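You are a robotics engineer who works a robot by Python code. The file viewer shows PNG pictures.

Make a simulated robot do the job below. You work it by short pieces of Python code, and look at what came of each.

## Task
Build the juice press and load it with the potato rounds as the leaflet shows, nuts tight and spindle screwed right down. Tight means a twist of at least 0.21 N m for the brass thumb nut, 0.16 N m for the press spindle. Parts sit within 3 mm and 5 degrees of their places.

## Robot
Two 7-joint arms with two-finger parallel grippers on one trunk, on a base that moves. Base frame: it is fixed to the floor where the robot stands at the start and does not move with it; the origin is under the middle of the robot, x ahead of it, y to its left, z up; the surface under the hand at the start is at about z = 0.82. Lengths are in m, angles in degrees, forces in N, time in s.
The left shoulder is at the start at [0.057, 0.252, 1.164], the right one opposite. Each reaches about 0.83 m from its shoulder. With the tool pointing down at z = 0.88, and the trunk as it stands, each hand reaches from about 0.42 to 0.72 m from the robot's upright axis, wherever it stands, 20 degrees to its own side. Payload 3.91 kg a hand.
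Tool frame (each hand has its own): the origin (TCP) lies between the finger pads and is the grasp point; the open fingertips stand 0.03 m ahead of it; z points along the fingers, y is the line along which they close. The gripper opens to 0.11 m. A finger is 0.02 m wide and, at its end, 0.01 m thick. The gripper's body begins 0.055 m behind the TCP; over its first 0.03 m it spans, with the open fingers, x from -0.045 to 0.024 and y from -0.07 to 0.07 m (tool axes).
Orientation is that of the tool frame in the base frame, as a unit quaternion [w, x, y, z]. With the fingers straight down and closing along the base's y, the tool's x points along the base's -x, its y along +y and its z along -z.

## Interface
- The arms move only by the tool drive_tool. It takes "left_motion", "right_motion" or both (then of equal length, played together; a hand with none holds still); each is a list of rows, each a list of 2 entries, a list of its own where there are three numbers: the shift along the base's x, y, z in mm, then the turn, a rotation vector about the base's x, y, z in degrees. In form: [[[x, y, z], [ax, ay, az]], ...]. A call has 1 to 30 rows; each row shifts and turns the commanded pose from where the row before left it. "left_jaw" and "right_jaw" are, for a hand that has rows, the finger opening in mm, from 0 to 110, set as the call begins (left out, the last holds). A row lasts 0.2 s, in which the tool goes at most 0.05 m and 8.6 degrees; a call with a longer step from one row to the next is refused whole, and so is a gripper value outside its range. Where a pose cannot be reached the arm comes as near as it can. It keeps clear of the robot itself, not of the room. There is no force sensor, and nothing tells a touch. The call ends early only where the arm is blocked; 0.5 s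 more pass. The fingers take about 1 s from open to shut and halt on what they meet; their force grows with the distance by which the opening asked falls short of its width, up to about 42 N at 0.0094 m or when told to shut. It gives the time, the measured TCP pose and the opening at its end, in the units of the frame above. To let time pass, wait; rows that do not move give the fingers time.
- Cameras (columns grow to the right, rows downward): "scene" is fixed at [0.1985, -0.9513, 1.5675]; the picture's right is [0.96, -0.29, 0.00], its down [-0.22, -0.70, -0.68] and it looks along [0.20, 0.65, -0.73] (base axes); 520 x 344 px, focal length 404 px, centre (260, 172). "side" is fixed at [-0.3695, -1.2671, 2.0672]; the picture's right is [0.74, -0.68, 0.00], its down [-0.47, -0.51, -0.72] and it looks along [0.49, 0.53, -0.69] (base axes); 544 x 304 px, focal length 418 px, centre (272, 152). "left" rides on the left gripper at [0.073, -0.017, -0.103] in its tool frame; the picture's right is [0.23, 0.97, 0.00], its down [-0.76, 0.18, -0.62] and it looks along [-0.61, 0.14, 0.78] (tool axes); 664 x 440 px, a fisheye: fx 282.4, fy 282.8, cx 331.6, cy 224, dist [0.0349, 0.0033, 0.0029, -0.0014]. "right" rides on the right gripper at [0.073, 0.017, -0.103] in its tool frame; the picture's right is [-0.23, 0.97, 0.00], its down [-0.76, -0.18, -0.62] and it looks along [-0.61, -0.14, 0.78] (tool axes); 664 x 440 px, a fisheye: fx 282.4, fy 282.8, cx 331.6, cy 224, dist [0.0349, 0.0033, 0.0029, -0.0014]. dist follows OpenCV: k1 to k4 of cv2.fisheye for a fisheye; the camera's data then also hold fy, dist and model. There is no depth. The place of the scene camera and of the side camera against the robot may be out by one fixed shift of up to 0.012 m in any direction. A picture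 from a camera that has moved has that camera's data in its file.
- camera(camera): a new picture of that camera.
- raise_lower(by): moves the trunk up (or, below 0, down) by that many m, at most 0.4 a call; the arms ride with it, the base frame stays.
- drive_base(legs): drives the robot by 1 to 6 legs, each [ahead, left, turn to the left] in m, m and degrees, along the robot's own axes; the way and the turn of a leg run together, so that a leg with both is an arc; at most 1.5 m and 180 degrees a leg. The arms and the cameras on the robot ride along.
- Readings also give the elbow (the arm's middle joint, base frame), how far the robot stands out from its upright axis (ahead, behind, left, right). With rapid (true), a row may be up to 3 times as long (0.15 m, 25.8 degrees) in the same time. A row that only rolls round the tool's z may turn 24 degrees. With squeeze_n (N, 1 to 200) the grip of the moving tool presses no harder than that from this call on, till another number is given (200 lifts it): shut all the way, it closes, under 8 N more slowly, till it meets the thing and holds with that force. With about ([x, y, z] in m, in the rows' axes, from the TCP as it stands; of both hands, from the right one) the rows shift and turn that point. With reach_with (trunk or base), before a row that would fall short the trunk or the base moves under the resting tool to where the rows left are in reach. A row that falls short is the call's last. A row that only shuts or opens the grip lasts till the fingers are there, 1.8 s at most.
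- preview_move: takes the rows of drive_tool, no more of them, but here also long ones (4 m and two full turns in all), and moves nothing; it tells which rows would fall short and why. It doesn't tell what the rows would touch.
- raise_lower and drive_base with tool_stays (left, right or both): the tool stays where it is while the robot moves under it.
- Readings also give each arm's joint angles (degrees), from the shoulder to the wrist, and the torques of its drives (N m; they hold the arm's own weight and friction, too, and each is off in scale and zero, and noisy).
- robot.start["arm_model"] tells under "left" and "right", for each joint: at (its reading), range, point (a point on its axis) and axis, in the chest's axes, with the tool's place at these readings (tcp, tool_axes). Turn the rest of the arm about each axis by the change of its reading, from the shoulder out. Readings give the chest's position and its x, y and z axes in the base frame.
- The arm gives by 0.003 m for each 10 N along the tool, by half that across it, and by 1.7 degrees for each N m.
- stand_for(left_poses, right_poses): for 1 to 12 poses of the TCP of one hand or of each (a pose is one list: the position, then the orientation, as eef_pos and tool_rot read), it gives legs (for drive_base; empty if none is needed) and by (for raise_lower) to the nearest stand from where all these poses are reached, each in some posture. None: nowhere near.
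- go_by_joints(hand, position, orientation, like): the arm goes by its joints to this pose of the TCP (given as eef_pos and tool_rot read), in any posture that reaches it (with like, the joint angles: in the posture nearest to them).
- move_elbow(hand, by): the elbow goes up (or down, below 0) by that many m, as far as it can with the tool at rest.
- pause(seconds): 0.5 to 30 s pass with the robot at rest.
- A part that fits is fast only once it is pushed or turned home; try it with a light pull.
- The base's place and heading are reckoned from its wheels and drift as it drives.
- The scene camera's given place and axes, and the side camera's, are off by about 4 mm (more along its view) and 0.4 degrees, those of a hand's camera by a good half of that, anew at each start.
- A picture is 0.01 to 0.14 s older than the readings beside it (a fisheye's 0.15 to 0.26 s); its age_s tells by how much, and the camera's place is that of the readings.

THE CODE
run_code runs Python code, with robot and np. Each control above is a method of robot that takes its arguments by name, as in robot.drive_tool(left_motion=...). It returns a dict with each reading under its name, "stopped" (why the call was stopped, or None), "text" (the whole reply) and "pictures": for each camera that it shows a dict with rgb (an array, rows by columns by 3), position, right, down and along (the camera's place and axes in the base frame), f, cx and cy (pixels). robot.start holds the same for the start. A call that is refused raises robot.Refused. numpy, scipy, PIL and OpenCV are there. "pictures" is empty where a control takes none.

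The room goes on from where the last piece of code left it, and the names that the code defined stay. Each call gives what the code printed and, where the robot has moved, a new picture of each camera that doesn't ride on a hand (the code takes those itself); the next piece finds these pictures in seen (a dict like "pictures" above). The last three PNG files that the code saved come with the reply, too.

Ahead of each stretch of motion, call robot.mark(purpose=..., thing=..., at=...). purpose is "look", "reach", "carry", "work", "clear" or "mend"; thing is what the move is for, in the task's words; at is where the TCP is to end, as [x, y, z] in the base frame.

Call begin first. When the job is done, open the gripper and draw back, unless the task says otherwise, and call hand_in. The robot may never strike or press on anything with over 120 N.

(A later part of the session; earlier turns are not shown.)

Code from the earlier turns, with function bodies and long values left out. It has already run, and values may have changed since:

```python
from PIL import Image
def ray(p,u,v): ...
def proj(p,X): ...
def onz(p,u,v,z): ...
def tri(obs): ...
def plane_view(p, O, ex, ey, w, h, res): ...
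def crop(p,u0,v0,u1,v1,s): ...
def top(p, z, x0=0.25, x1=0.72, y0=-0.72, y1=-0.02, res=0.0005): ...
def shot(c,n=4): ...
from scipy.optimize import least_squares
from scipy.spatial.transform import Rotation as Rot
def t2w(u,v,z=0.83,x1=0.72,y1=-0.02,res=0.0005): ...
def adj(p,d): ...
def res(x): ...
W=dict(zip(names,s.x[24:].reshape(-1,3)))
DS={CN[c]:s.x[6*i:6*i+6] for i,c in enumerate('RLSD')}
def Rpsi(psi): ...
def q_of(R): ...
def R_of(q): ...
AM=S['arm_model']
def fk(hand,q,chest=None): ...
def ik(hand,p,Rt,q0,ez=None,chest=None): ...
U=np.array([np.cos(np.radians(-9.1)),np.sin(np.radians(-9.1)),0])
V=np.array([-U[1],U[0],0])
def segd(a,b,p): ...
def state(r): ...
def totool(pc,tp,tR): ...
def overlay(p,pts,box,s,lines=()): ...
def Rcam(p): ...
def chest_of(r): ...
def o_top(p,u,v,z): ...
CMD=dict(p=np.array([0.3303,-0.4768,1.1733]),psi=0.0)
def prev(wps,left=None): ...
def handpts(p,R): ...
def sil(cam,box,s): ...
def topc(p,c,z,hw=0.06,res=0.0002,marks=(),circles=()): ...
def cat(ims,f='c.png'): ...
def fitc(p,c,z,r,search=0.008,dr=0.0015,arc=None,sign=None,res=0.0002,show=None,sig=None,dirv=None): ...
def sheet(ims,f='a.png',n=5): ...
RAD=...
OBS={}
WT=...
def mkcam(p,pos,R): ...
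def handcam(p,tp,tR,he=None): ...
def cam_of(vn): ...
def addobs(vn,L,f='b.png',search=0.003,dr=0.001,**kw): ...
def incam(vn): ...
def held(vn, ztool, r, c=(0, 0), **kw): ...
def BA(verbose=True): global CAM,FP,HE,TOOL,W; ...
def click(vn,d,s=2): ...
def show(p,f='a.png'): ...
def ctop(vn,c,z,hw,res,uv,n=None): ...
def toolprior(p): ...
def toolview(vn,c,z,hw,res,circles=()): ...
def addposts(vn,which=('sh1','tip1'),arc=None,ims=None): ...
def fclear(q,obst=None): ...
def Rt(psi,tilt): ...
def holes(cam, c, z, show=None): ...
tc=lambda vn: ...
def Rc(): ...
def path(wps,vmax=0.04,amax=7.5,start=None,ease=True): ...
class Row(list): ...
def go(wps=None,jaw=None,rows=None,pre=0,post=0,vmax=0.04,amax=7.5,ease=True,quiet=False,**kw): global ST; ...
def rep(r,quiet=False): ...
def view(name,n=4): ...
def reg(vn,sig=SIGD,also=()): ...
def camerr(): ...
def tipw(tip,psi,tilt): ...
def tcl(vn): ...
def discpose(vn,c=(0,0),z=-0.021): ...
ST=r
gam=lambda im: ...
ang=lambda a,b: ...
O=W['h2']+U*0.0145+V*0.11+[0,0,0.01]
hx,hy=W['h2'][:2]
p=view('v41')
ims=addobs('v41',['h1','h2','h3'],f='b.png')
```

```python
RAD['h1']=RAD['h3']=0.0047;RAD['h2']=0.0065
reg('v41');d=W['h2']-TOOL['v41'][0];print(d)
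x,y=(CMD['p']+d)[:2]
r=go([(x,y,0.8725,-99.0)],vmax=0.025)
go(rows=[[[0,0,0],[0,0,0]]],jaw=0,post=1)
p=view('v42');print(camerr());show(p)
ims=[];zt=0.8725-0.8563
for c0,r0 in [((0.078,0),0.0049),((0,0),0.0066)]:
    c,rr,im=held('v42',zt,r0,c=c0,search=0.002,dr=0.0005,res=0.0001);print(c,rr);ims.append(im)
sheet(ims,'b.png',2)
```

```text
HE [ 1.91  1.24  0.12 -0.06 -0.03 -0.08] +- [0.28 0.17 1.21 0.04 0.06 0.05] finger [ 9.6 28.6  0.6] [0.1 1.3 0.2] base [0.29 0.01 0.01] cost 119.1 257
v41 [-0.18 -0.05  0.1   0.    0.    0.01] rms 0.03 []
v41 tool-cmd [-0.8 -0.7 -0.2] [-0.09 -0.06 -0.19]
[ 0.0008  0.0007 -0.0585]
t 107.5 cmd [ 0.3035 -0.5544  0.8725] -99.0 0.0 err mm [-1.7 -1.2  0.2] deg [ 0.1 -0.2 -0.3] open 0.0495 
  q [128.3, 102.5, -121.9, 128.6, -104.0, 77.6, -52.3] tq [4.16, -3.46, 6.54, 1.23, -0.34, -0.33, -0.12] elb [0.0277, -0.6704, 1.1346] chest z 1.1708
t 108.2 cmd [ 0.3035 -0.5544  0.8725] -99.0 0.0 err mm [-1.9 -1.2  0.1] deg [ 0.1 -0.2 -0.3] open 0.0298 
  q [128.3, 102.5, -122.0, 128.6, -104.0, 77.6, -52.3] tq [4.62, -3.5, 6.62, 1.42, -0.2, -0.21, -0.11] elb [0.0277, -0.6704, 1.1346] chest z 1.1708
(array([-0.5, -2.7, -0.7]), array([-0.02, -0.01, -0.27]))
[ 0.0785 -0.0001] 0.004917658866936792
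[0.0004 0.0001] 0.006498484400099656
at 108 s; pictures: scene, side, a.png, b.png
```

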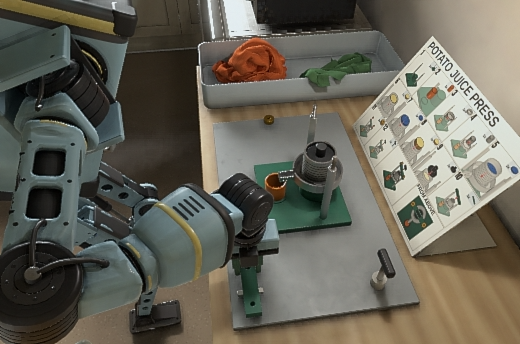

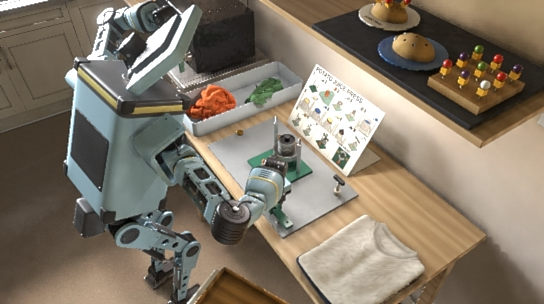

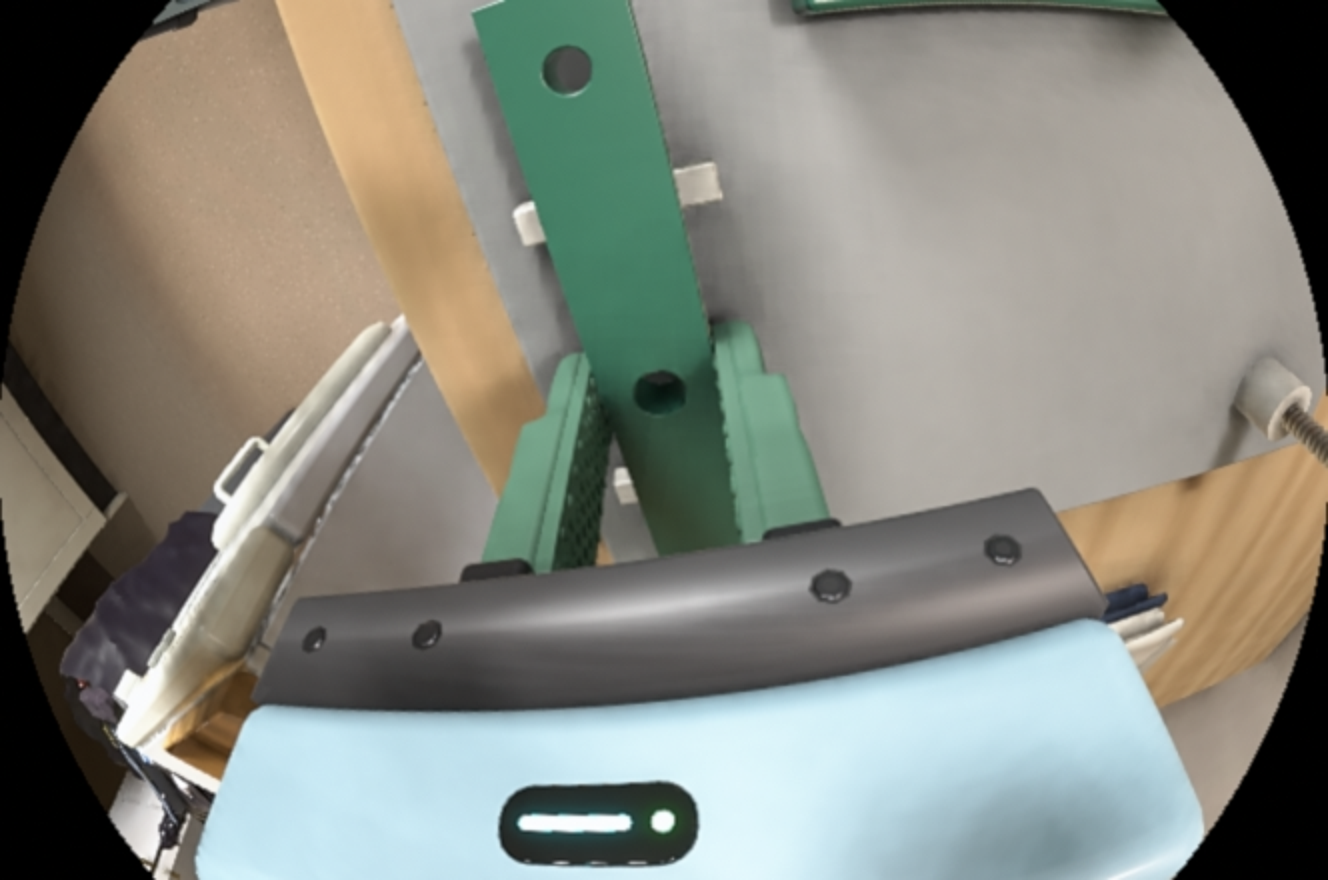

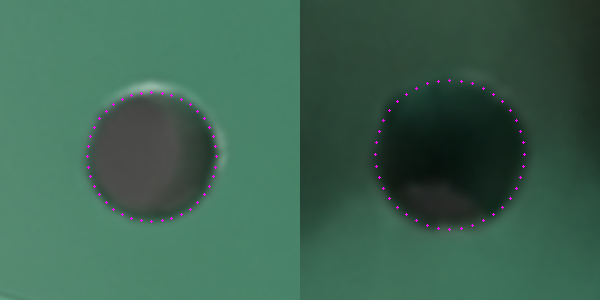

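```python
robot.mark(purpose="carry",thing="cross beam",at=[0.5095,-0.4063,1.036])
r=go([(0.3035,-0.5544,0.925,-99.0),(0.36,-0.51,1.05,-99.1),(0.45,-0.44,1.098,-99.1),(0.507,-0.4075,1.094,-99.1),(0.5095,-0.4063,1.075,-99.1)],post=2)
p=view('v43');show(p)
ims=[]
for c0,r0 in [((0.078,0),0.0049),((0,0),0.0066)]:
    c,rr,im=held('v43',zt,r0,c=c0,search=0.002,dr=0.0003,res=0.0001);print(c,rr);ims.append(im)
sheet(ims,'b.png',2)
cat([topc(cam_of('v43'),W['tip1'],W['tip1'][2],0.02,res=0.00005,circles=[(*W['tip1'][:2],0.003)])],'c.png')
```

```text
t 111.4 cmd [ 0.5095 -0.4063  1.075 ] -99.1 0.0 err mm [-0.7 -1.3  1.5] deg [ 0.1 -0.2 -0.2] open 0.0298 
  q [135.4, 55.2, -102.0, 100.0, -77.0, 93.5, -36.8] tq [16.85, -3.05, 8.66, -1.66, -0.2, -0.17, -0.08] elb [0.2686, -0.5981, 1.2367] chest z 1.1742
[ 0.0783 -0.0001] 0.004821532375635011
[ 0.0005 -0.0002] 0.006589524539029286
at 111 s; pictures: scene, side, a.png, b.png, c.png
```

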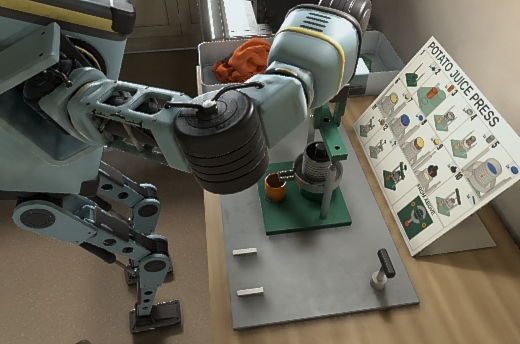

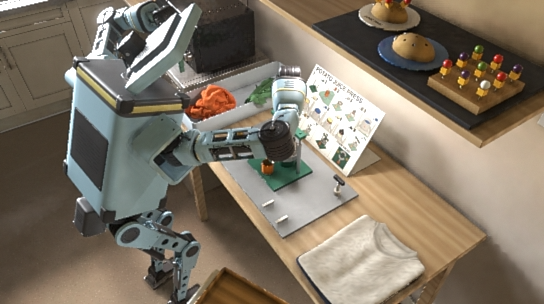

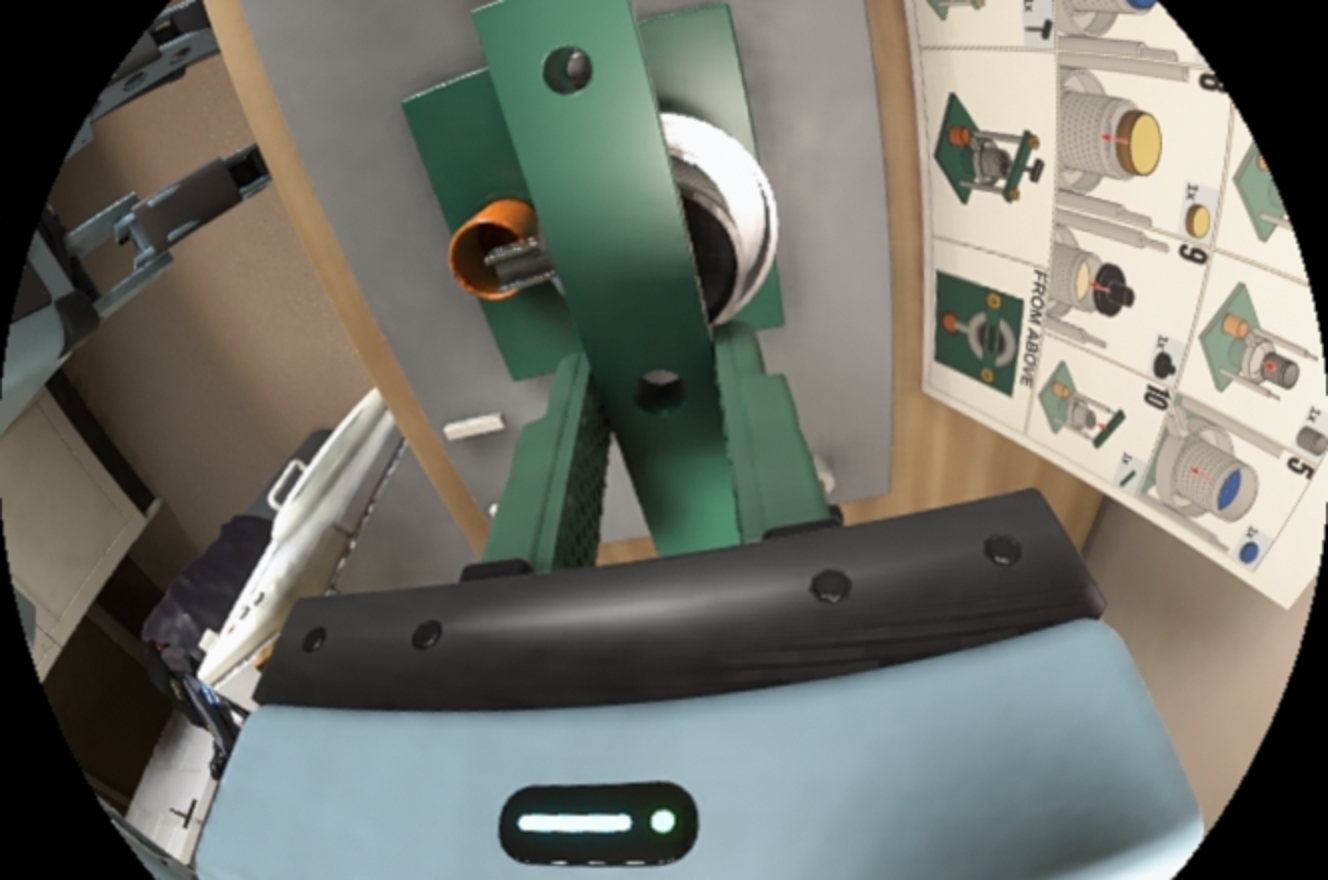

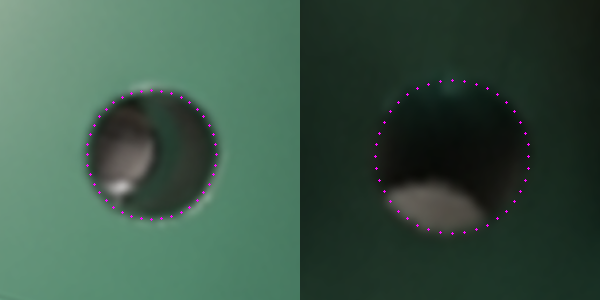

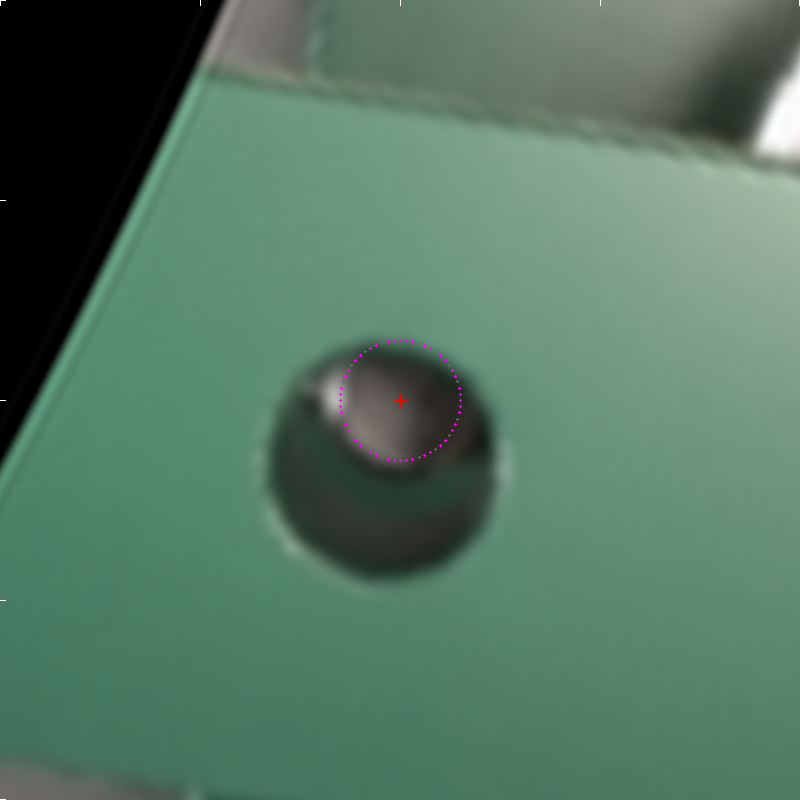

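```python
click('v43',dict(bNL=(401,102),bNR=(513,380),bFL=(729,2),bFR=(783,327)))
ctop('v43',W['tip1'],W['tip1'][2],0.02,0.00005,(398,402),'tip1');WT['v43','tip1']=0.7
reg('v43');tp,tR=TOOL['v43']
for s,n in[(1,'tip1'),(-1,'tip2')]:
    X=tp+tR.apply([0.0005+s*0.0778,-0.0001,0.03]);print(n,X,np.round((X-W[n])*1000,1))
```

```text
HE [ 1.92  1.24  0.13 -0.06 -0.03 -0.08] +- [0.28 0.17 1.21 0.04 0.05 0.05] finger [ 9.6 28.6  0.6] [0.1 1.3 0.2] base [0.28 0.04 0.01] cost 124.0 262
v43 [ 0.11 -0.09 -0.34 -0.01  0.01  0.08] rms 0.57 [('bFL', [-0.9, 0.6]), ('bFR', [0.5, -1.3])]
v43 tool-cmd [-0.4 -1.1 -0.3] [-0.02 -0.01 -0.16]
tip1 [ 0.5216 -0.3301  1.0447] [ 0.4 -0.5  9.2]
tip2 [ 0.4966 -0.4836  1.0448] [ 0.5 -0.7  9.7]
at 111 s; pictures: none, as the robot has not moved
```

```python
r=go([(0.5091,-0.4058,1.062,-99.1)],vmax=0.007,post=1);e=camerr();print(e)
if e[0][2]<2.0 and r['right_joint torques'][0]>14.5:
    r=go([(0.5091,-0.4058,1.035,-99.1)],vmax=0.01,post=2);print(camerr())
p=view('v44');show(p)
```

```text
t 112.5 cmd [ 0.5091 -0.4058  1.062 ] -99.1 0.0 err mm [-0.5 -0.3  0.2] deg [ 0.1 -0.2 -0.2] open 0.0298 
  q [134.1, 55.4, -102.3, 100.7, -78.0, 92.2, -36.4] tq [15.98, -2.8, 8.43, -1.76, -0.34, -0.37, -0.14] elb [0.268, -0.6009, 1.2347] chest z 1.1742
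(array([ 0.2,  0.2, -0. ]), array([-0.09, -0.04, -0.21]))
t 113.8 cmd [ 0.5091 -0.4058  1.035 ] -99.1 0.0 err mm [ 0.2 -0.6  0.4] deg [ 0.1 -0.2 -0.2] open 0.0298 
  q [131.3, 55.9, -103.0, 101.8, -80.2, 89.4, -36.0] tq [16.29, -2.96, 8.54, -1.6, -0.3, -0.2, -0.05] elb [0.2661, -0.6037, 1.2247] chest z 1.1742
(array([-0.5, -0.4, -0.1]), array([-0.01,  0.06, -0.22]))
at 114 s; pictures: scene, side, a.png
```

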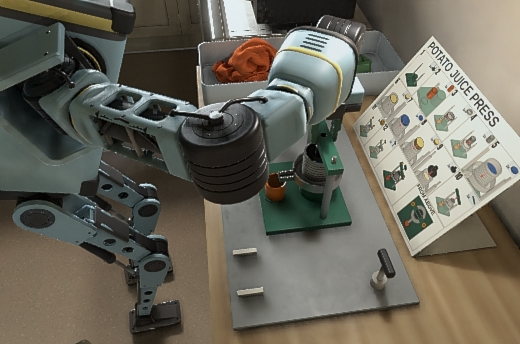

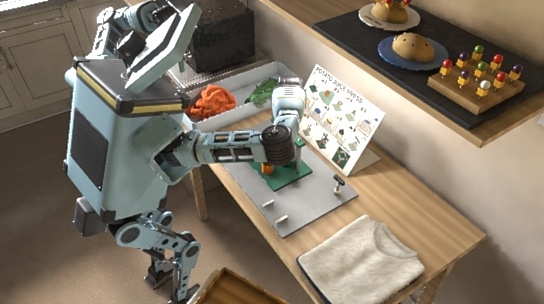

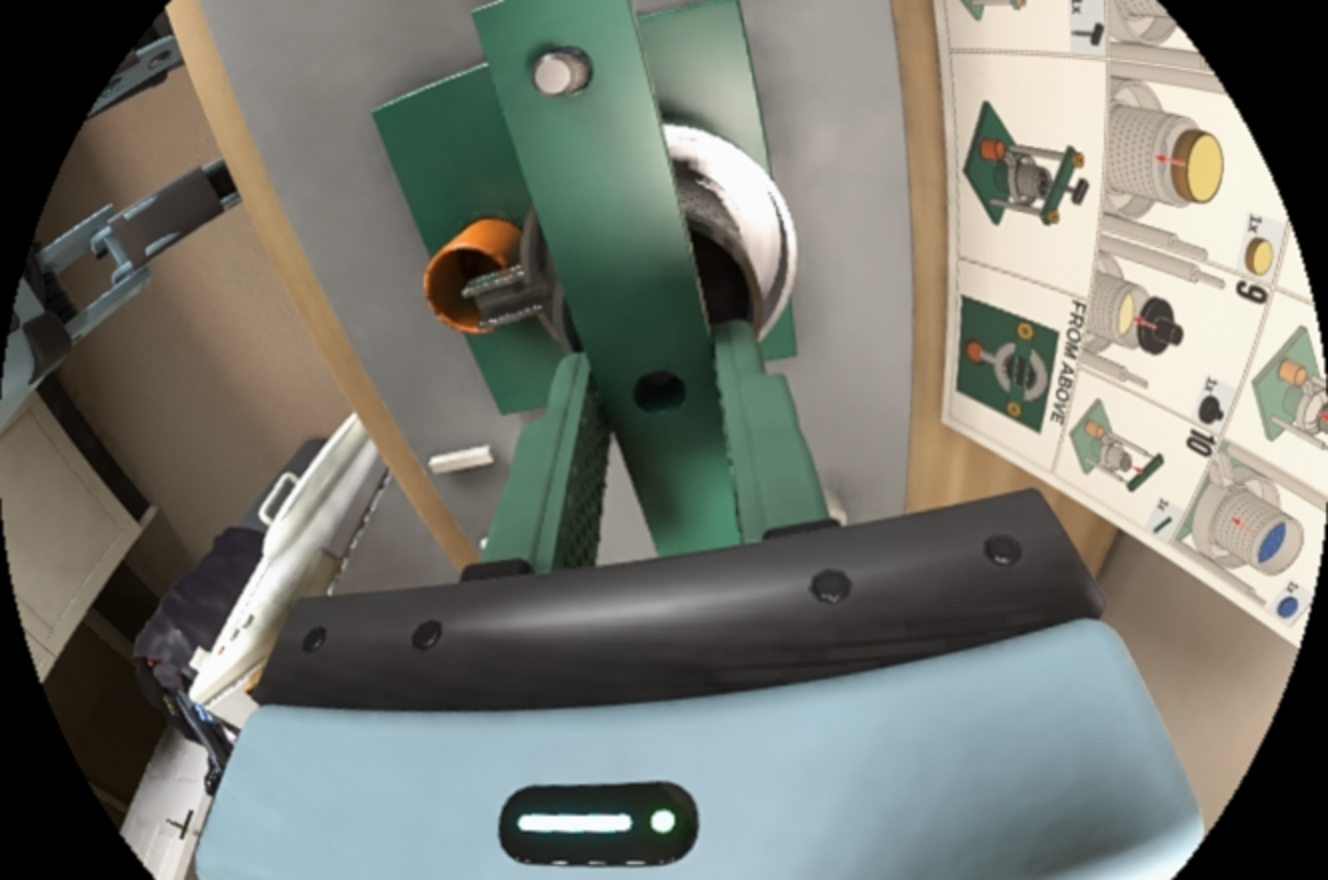

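```python
r=go([(0.5091,-0.4058,1.0325,-99.1)],vmax=0.01,post=2);print(camerr())
p=view('v45')
ims=[]
for vn in['v44','v45']:
    X,rr=fitc(tc(vn),(-0.078,0),0.0,0.003,search=0.002,dr=0.0005,res=0.00005,show=ims);print(X,rr)
sheet(ims,'b.png',2)
```

```text
t 114.5 cmd [ 0.5091 -0.4058  1.0325] -99.1 0.0 err mm [ 0.2 -0.6  2.9] deg [ 0.1 -0.2 -0.2] open 0.0298 
  q [131.2, 55.9, -103.0, 101.7, -80.3, 89.4, -36.0] tq [14.18, -3.16, 6.77, -1.01, -0.27, -0.38, -0.09] elb [0.2694, -0.6016, 1.2246] chest z 1.1743
(array([-0.4, -0.4,  2.4]), array([-0.01,  0.02, -0.23]))
[-0.0776 -0.0003  0.    ] 0.003011006961343167
[-0.0776 -0.0004  0.    ] 0.0030272143923155736
at 115 s; pictures: scene, side, b.png
```

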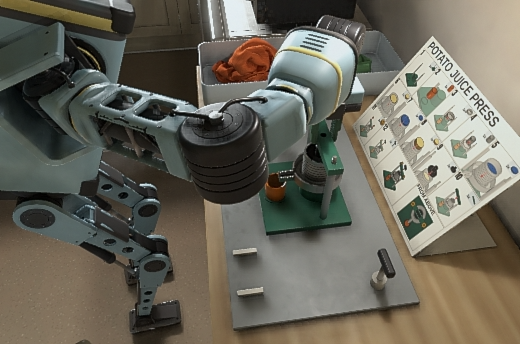

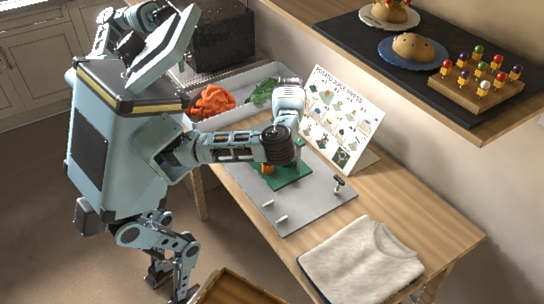

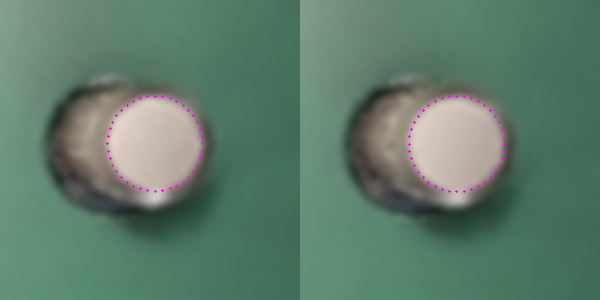

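```python
U=np.array([np.cos(np.radians(-9.18)),np.sin(np.radians(-9.18)),0]);V=np.array([-U[1],U[0],0])
CH=chest_of(ST)
t1=np.array([0.5213,-0.3295,1.035]);t2=np.array([0.4965,-0.4829,1.035])
obst=[t1]+[np.array([*(t1+V*v+U*u)[:2],1.019]) for u,v in[(0.015,0.018),(-0.015,0.018),(0.015,-0.02)]]
def ikq3(p,R,q3,q0):
    lo,hi=np.array(AM['right']['range']).T
    def f(q):
        pp,RR,pts=fk('right',q,CH)
        return np.r_[(pp-p)*1000,np.degrees(Rot.from_matrix(RR@R.as_matrix().T).as_rotvec())*5,(q[2]-q3)*0.2]
    s=least_squares(f,np.clip(q0,lo+1,hi-1),bounds=(lo,hi));return s.x,np.linalg.norm(s.fun[:6])
for psi in[-110,-130,-150]:
    for tl in[0,-8,-12,-16,-20]:
        R=Rt(psi,tl);p=np.array([*W['nutB'][:2],0.838])-R.apply([0,0,0.029])
        q,e=ikq3(p,R,-124,np.array([120,20,-120,70,-70,70,-140-psi]))
        print(psi,tl,np.round(q),round(e,1),fk('right',q,CH)[2][3],fclear(q,obst))
for t in[t1,t2,(t1+t2)/2]:
    q,e=ikq3(t+[0,0,0.03],Rpsi(0),-110,np.array([130,50,-110,100,-80,90,-130]));print(np.round(q))
```

```text
-110 0 [ 122.   24. -124.   77.  -74.   62.  -24.] 0.0 [ 0.3799 -0.4551  1.1925] [3, 14, 20, 18]
-110 -8 [ 121.   19. -124.   72.  -76.   70.  -22.] 0.0 [ 0.3891 -0.4268  1.1881] [10, 14, 24, 31]
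-110 -12 [ 120.   16. -124.   69.  -76.   74.  -22.] 0.0 [ 0.3928 -0.412   1.1841] [14, 17, 27, 36]
-110 -16 [ 119.   14. -124.   65.  -77.   78.  -22.] 0.0 [ 0.396  -0.3968  1.1789] [17, 21, 28, 40]
-110 -20 [ 118.   11. -124.   62.  -78.   82.  -23.] 0.0 [ 0.3984 -0.3813  1.1725] [20, 24, 29, 45]
-130 0 [ 122.   24. -124.   77.  -74.   62.   -4.] 0.0 [ 0.3798 -0.4552  1.1925] [3, 14, 20, 18]
-130 -8 [ 120.   19. -124.   69.  -72.   71.   -6.] 0.0 [ 0.3899 -0.4241  1.1852] [11, 14, 27, 30]
-130 -12 [ 119.   16. -124.   64.  -71.   76.   -7.] 0.0 [ 0.394  -0.4075  1.1793] [14, 18, 29, 34]
-130 -16 [ 118.   13. -124.   59.  -71.   80.   -9.] 0.0 [ 0.3972 -0.3902  1.1719] [16, 20, 30, 37]
-130 -20 [ 116.    9. -124.   54.  -71.   85.  -11.] 0.0 [ 0.3994 -0.3718  1.1626] [19, 21, 29, 41]
-150 0 [ 122.   24. -124.   77.  -74.   62.   16.] 0.0 [ 0.3798 -0.4552  1.1925] [3, 14, 20, 18]
-150 -8 [ 120.   19. -124.   67.  -69.   71.   11.] 0.0 [ 0.3899 -0.4247  1.183 ] [11, 14, 29, 28]
-150 -12 [ 118.   16. -124.   61.  -67.   76.    8.] 0.0 [ 0.394  -0.408   1.1757] [13, 18, 31, 30]
-150 -16 [ 117.   13. -124.   55.  -65.   81.    5.] 0.0 [ 0.3973 -0.3898  1.1663] [13, 18, 31, 32]
-150 -20 [ 115.    9. -124.   47.  -64.   87.    2.] 0.0 [ 0.3995 -0.3694  1.1543] [16, 17, 29, 34]
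[ 139.   44. -110.   99.  -72.   86. -129.]
[ 141.   64. -110.   99.  -78.   93. -146.]
[ 140.   54. -110.  101.  -75.   89. -137.]
at 115 s; pictures: none, as the robot has not moved
```

```python
pp,R,pts=fk('right',ST['right_joint angles'],CH);w=pts[5];ax=(pts[4]-w)/np.linalg.norm(pts[4]-w)
hx_=np.cross(ax,[0,0,1.]);hx_/=np.linalg.norm(hx_);vz=np.cross(hx_,ax)
scn=shot('scene',4);sc=dict(CAM['sc']);sc['rgb']=scn['rgb']
sdn=shot('side',4);sd=adj(sdn,DS['side'])
for cam,f in[(sc,'a.png'),(sd,'b.png')]:
    c=w+ax*0.09;vd=(c-cam['position']);vd/=np.linalg.norm(vd);n=np.cross(ax,vd);n/=np.linalg.norm(n)
    print('silhouette normal (horiz,vert)',n@hx_,n@vz,'view.axis',vd@ax)
    im=plane_view(cam,w-ax*0.08-n*0.1,ax,n,0.40,0.2,0.0003).copy()
    for k in np.arange(-0.08,0.081,0.02):
        im[int((k+0.1)/0.0003),::6]=(255,0,0)
    for k in np.arange(0,0.31,0.05): im[::6,int((k+0.08)/0.0003)]=(255,255,0)
    Image.fromarray(im).save(f)
```

```text
silhouette normal (horiz,vert) -0.8943921413917894 -0.4472836878499029 view.axis -0.803219207348315
silhouette normal (horiz,vert) -0.9999988003958721 0.0015489373184385553 view.axis -0.8079258033824323
at 115 s; pictures: a.png, b.png
```

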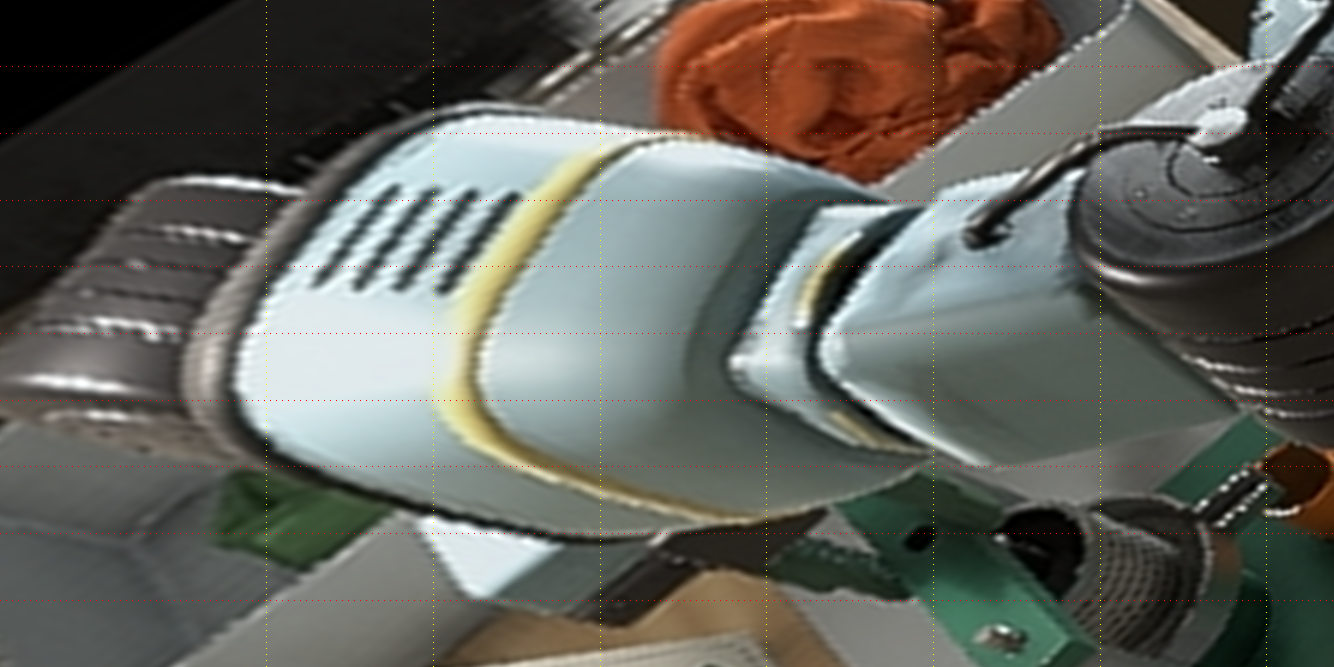

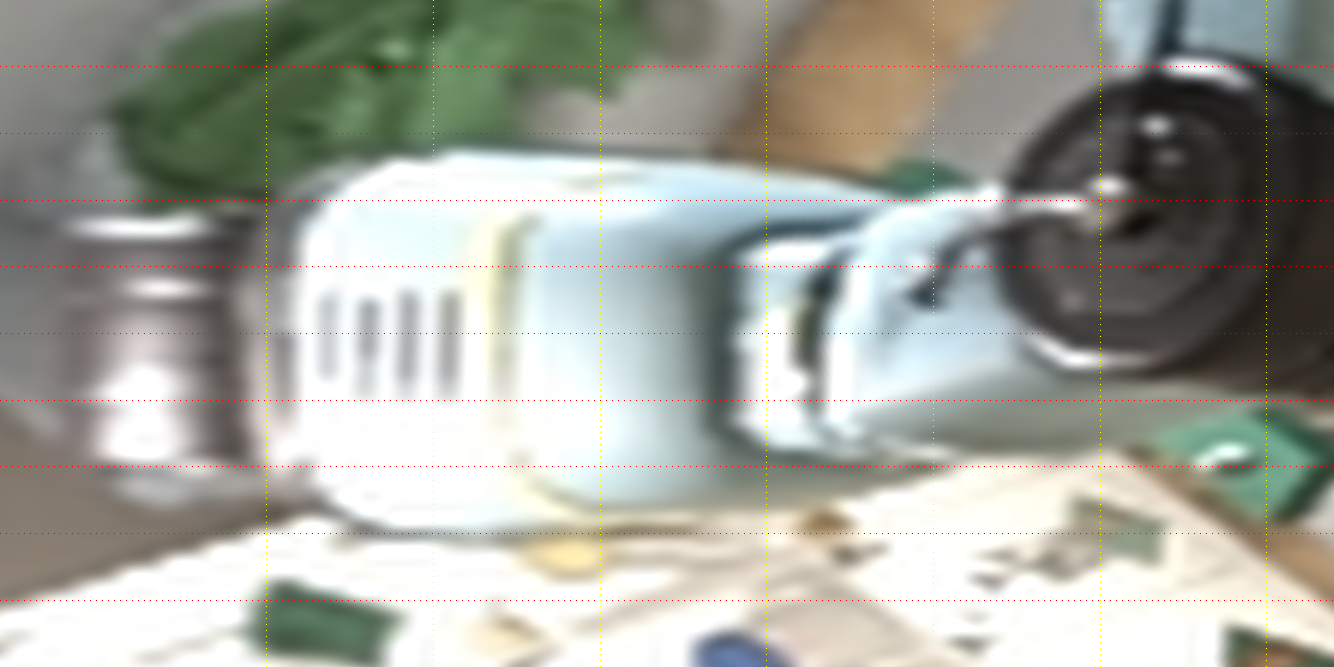

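```python
robot.mark(purpose="clear",thing="cross beam",at=[0.5091,-0.4058,1.085])
gN=tipw([*W['nutB'][:2],0.838],-113,-10);print(gN)
rows=path([(0.5091,-0.4058,1.075,-99.1,0)],vmax=0.03)
go(rows=rows,jaw=46,pre=2,quiet=True)
robot.mark(purpose="reach",thing="brass thumb nut",at=[float(v) for v in gN[:3]])
r=go([(0.535,-0.375,1.09,-103,-2),(0.585,-0.295,1.08,-110,-8),(gN[0]+0.002,gN[1]+0.004,1.02,-113,-10),(gN[0],gN[1],0.925,-113,-10)]);print(fclear(r['right_joint angles'],obst))
r=robot.move_elbow(hand='right',by=0.06);ST=r;print(r['stopped']);rep(r);print(fclear(r['right_joint angles'],obst))
p=view('v46');show(p);RAD['nutA']=RAD['nutB']=0.0038
ims=addobs('v46',['nutB','nutA'],f='b.png')
cat([topc(cam_of('v46'),W['nutB'],W['nutB'][2],0.025,res=0.00007,circles=[(*W['nutB'][:2],0.015)])],'c.png')
```

```text
(np.float64(0.5930159784300467), np.float64(-0.2709772353559916), np.float64(0.866559424837354), -113, -10)
t 118.3 cmd [ 0.593 -0.271  0.925] -113.0 -10.0 err mm [-1.4 -1.1 -0.4] deg [-0.   0.  -0.3] open 0.0458 
  q [119.0, 22.7, -108.7, 73.0, -83.6, 85.1, -18.0] tq [20.32, -0.67, 6.76, -1.48, -0.39, -0.13, -0.1] elb [0.3837, -0.4425, 1.1862] chest z 1.1745
[46, 56, 62, 65]
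None
t 119.6 cmd [ 0.593 -0.271  0.925] -113.0 -10.0 err mm [-1.4 -0.9 -0.3] deg [-0.  0. -0.] open 0.0458 
  q [132.1, 15.3, -133.5, 73.2, -62.8, 70.4, -22.5] tq [20.67, -0.29, 5.54, -3.5, -0.42, -0.07, -0.04] elb [0.3835, -0.4095, 1.2482] chest z 1.1729
[69, 74, 81, 89]
nutB [ 0.5918 -0.275   0.8492] [0.8 0.6] 3.97
nutA [ 0.488  -0.1315  0.8491] [0.3 0.2] 3.92
at 120 s; pictures: scene, side, a.png, b.png, c.png
```

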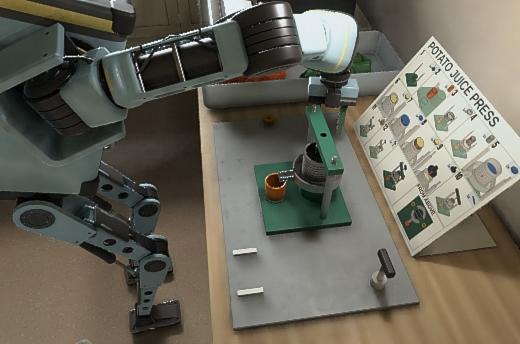

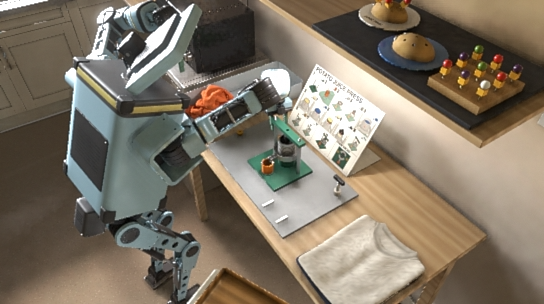

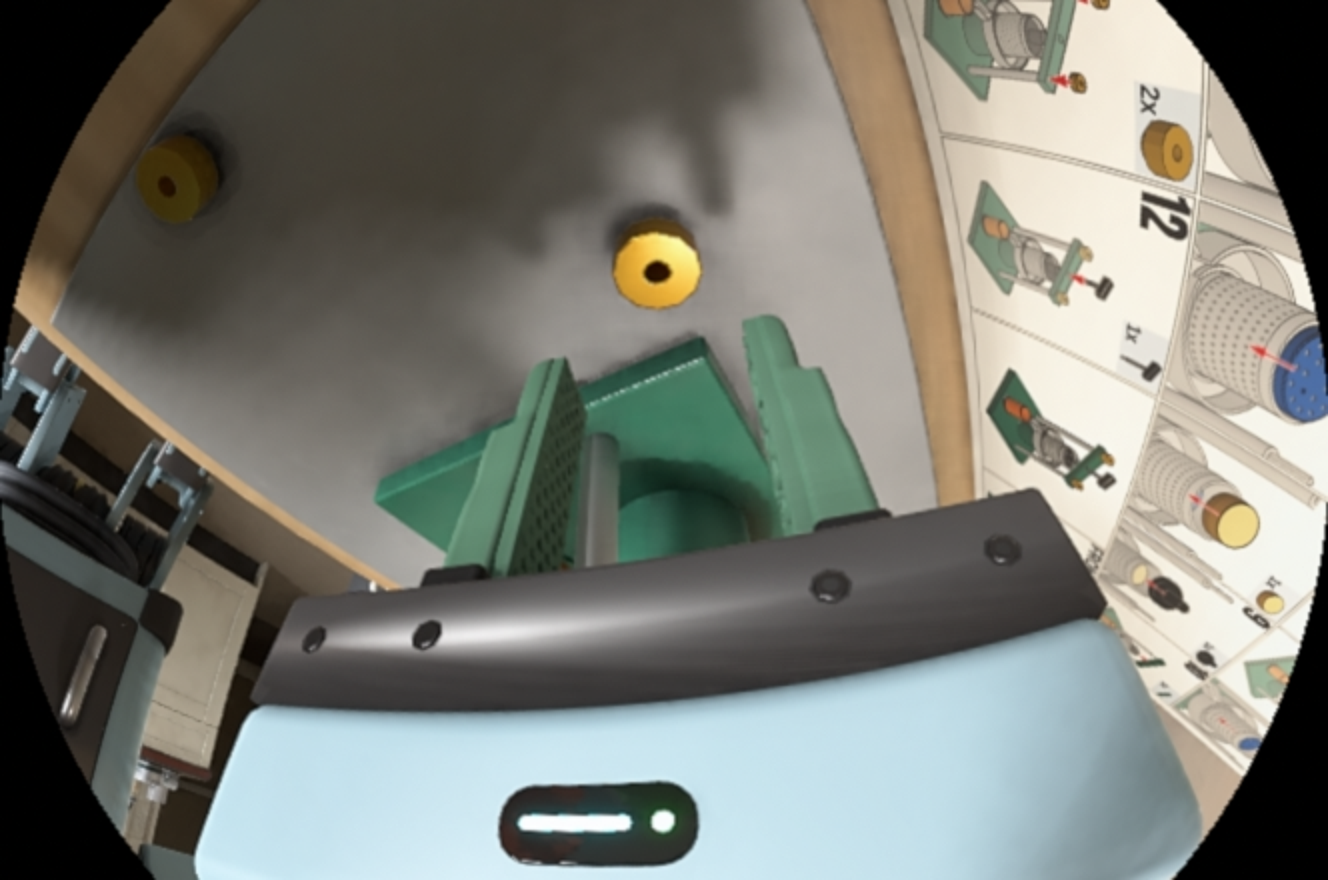

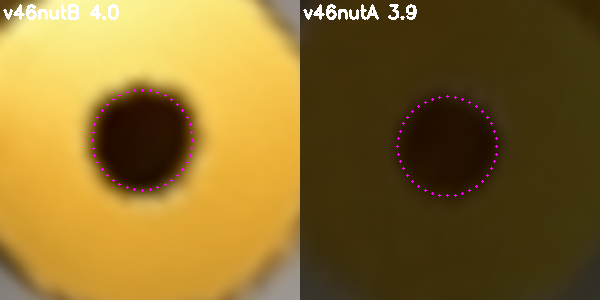

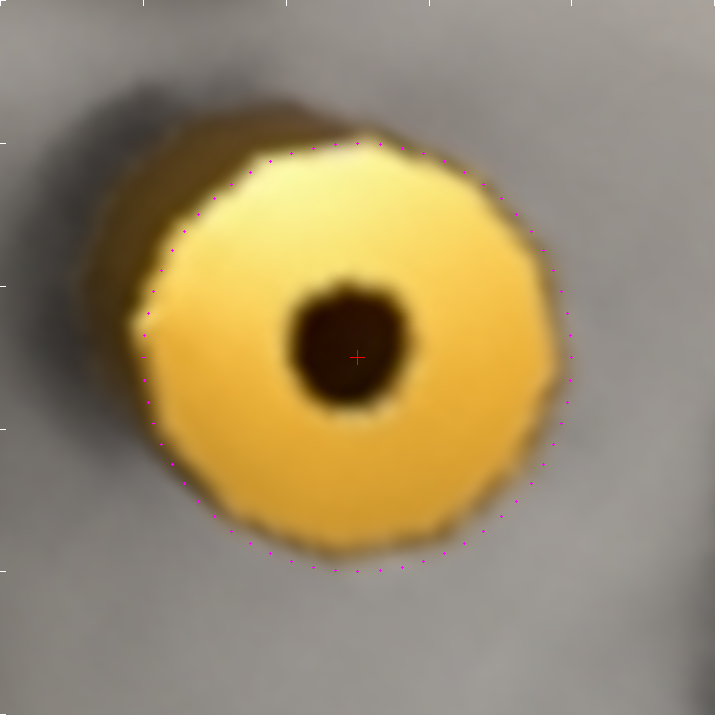

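```python
click('v46',dict(bFL=(703,356),bNL=(376,500),matNL=(50,322)))
reg('v46');off=TOOL['v46'][0]-CMD['p'];print(W['nutB'])
gN=tipw([W['nutB'][0]-off[0],W['nutB'][1]-off[1],0.838],-111.2,-10)
r=go([(gN[0],gN[1],0.895,-111.2,-10),gN],vmax=0.02);print(fclear(r['right_joint angles'],obst),camerr())
go(rows=[[[0,0,0],[0,0,0]]],jaw=0,post=1)
p=view('v47');p['tilt']=-10;print(camerr());show(p)
ims=[];zt=CMD['p'][2]-W['nutB'][2]
X,rr=fitc(tcl('v47'),(0.005,0),-zt,0.004,search=0.002,dr=0.0005,res=0.00005,show=ims,dirv=[.8,.6,0]);print(X,rr)
sheet(ims,'b.png',1)
cat([topc(tcl('v47'),X,-zt,0.025,res=0.00007,circles=[(*X[:2],0.015)])],'c.png')
```

```text
HE [ 1.95  1.23  0.27 -0.06 -0.04 -0.08] +- [0.27 0.17 1.16 0.04 0.05 0.05] finger [ 9.6 28.8  0.7] [0.1 1.3 0.2] base [0.27 0.02 0.01] cost 128.2 267
v46 [-0.29 -0.2   0.31 -0.06 -0.   -0.04] rms 0.45 [('bFL', [1.0, -0.0])]
v46 tool-cmd [-1.3 -1.2 -0.3] [-0.14  0.11 -0.18]
[ 0.5912 -0.2756  0.8489]
t 121.0 cmd [ 0.5944 -0.2697  0.8666] -111.2 -10.0 err mm [-0.2  0.2  2.5] deg [ 0.  -0.  -0.4] open 0.0458 
  q [121.1, 17.4, -124.3, 69.8, -74.9, 72.2, -21.1] tq [20.41, -0.13, 5.6, -2.67, -0.35, -0.2, -0.11] elb [0.3915, -0.4188, 1.1896] chest z 1.1719
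[18, 22, 32, 39] (array([-0.9,  0.9, -0.7]), array([-0.18,  0.1 , -0.5 ]))
t 121.7 cmd [ 0.5944 -0.2697  0.8666] -111.2 -10.0 err mm [-0.1 -0.   2.3] deg [-0.1 -0.  -0.1] open 0.0284 
  q [121.1, 17.4, -124.3, 69.9, -75.0, 72.1, -21.4] tq [20.68, -0.65, 5.93, -2.53, -0.35, -0.04, -0.05] elb [0.3915, -0.4188, 1.1896] chest z 1.1718
(array([-0. , -1.6, -0.5]), array([-0.23,  0.07, -0.09]))
[ 0.0058  0.0001 -0.0177] 0.0038280056087927295
at 122 s; pictures: scene, side, a.png, b.png, c.png
```

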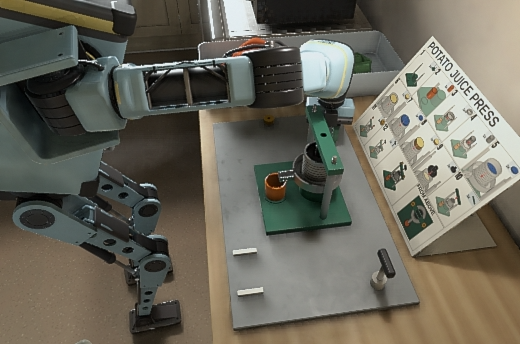

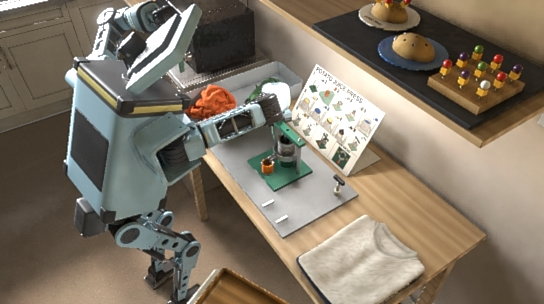

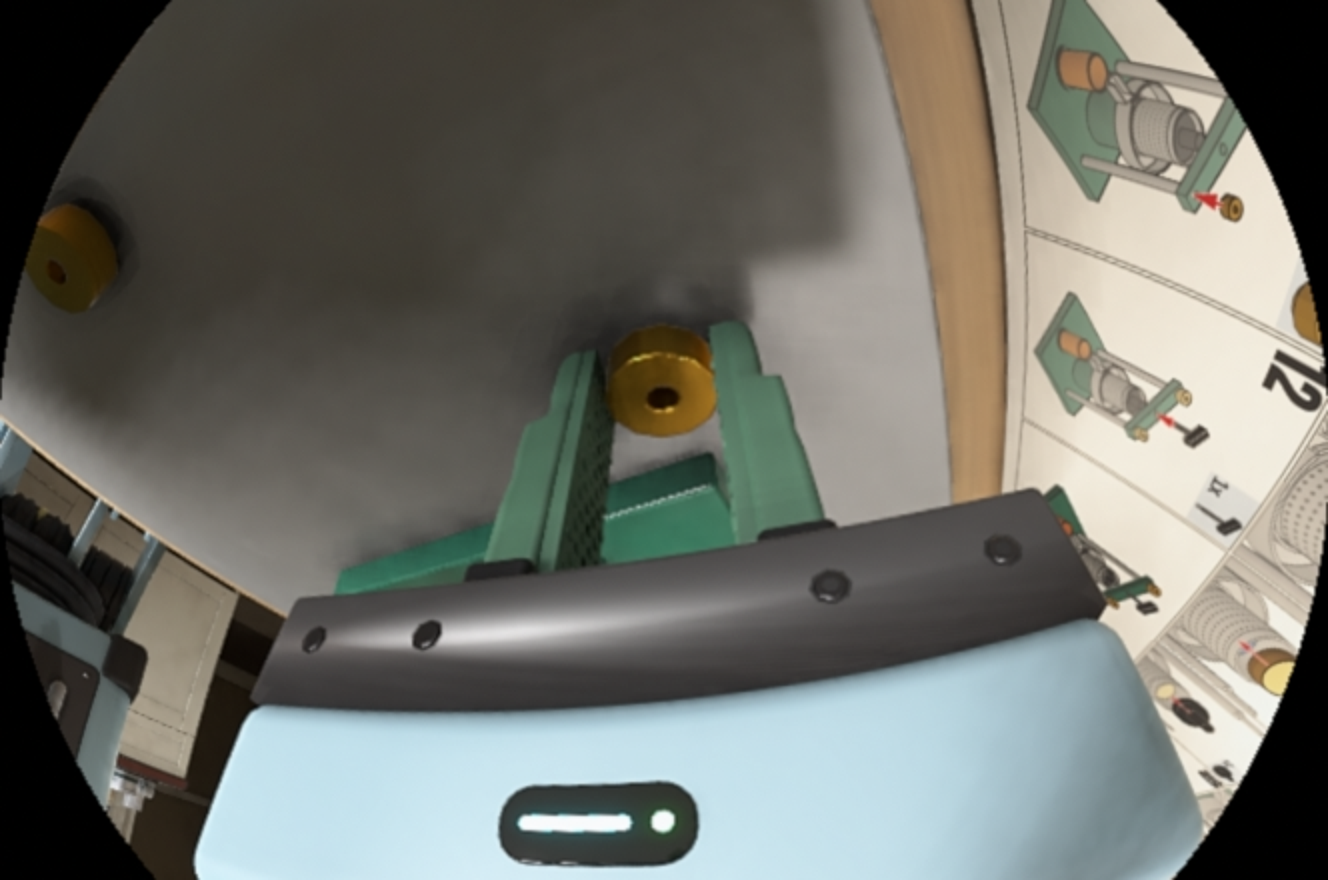

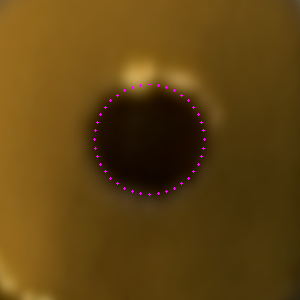

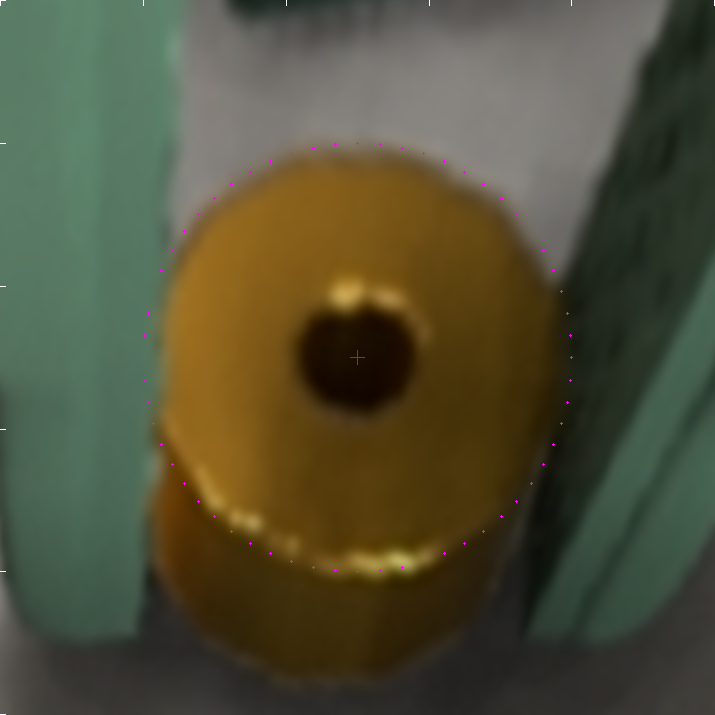

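```python
NO=np.array([0.0058,0.0001])
def tcp_for(axis,psi,z,off=None,tilt=None):
    off=NO if off is None else off
    c,s=np.cos(np.radians(psi)),np.sin(np.radians(psi))
    return (axis[0]-(c*off[0]-s*off[1]),axis[1]-(s*off[0]+c*off[1]),z,psi,CMD['tilt'] if tilt is None else tilt)
a2=np.array([0.4965,-0.4829])+[0.0003,0.0006]
hv=tcp_for(a2,5,1.080);print(hv)
wp=[(0.5944,-0.2697,0.96,-111.2,-10),(0.585,-0.285,1.07,-95,-10),(0.54,-0.39,1.105,-45,-10),(hv[0],hv[1],1.10,0,-10),hv]
rows=path(wp);print(len(rows))
cone=path([tcp_for(a2,5-k,1.072) for k in np.arange(20,301,20)],start=(*hv[:2],1.072,5,-10),amax=25)
print(len(cone))
print(robot.preview_move(right_motion=[[[(np.array(b[:3])-np.array(a[:3]))[i]*1000 for i in range(3)],np.degrees((Rt(b[3],b[4])*Rt(a[3],a[4]).inv()).as_rotvec()).tolist()] for a,b in zip([(*CMD['p'],CMD['psi'],-10)]+wp,wp)]+[list(x) for x in cone])['text'])
```

```text
(np.float64(0.49103078632534264), np.float64(-0.4829051227777456), 1.08, 5, np.float64(-10.0))
20
14
every row is in reach
at 122 s; pictures: scene, side
```

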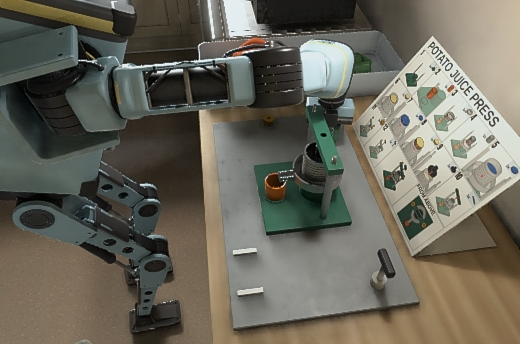

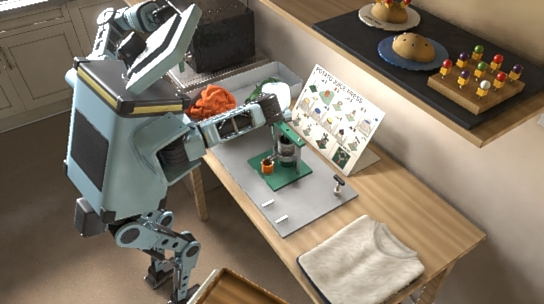

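```python
robot.mark(purpose="carry",thing="brass thumb nut",at=[float(hv[0]),float(hv[1]),1.072])
r=go(rows=rows,post=2)
p=view('v48');p['tilt']=-10;show(p)
ims=[]
X,rr=fitc(tcl('v48'),(0.0058,0),-zt,0.004,search=0.002,dr=0.0005,res=0.00005,show=ims,dirv=[.8,.6,0]);print(X,rr)
sheet(ims,'b.png',1)
cat([topc(cam_of('v48'),t2,1.035,0.03,res=0.00008,circles=[(*t2[:2],0.003)])],'c.png')
```

```text
t 126.3 cmd [ 0.491  -0.4829  1.08  ] 5.0 -10.0 err mm [-1.2  1.6  1. ] deg [-0.2 -0.  -0.2] open 0.0284 
  q [148.7, 68.9, -113.9, 107.2, -81.3, 86.4, -148.5] tq [13.05, -6.07, 8.14, -1.96, -0.36, -0.29, -0.05] elb [0.1934, -0.6458, 1.2339] chest z 1.1703
[ 0.0058  0.0002 -0.0177] 0.0039097356218498035
at 126 s; pictures: scene, side, a.png, b.png, c.png
```

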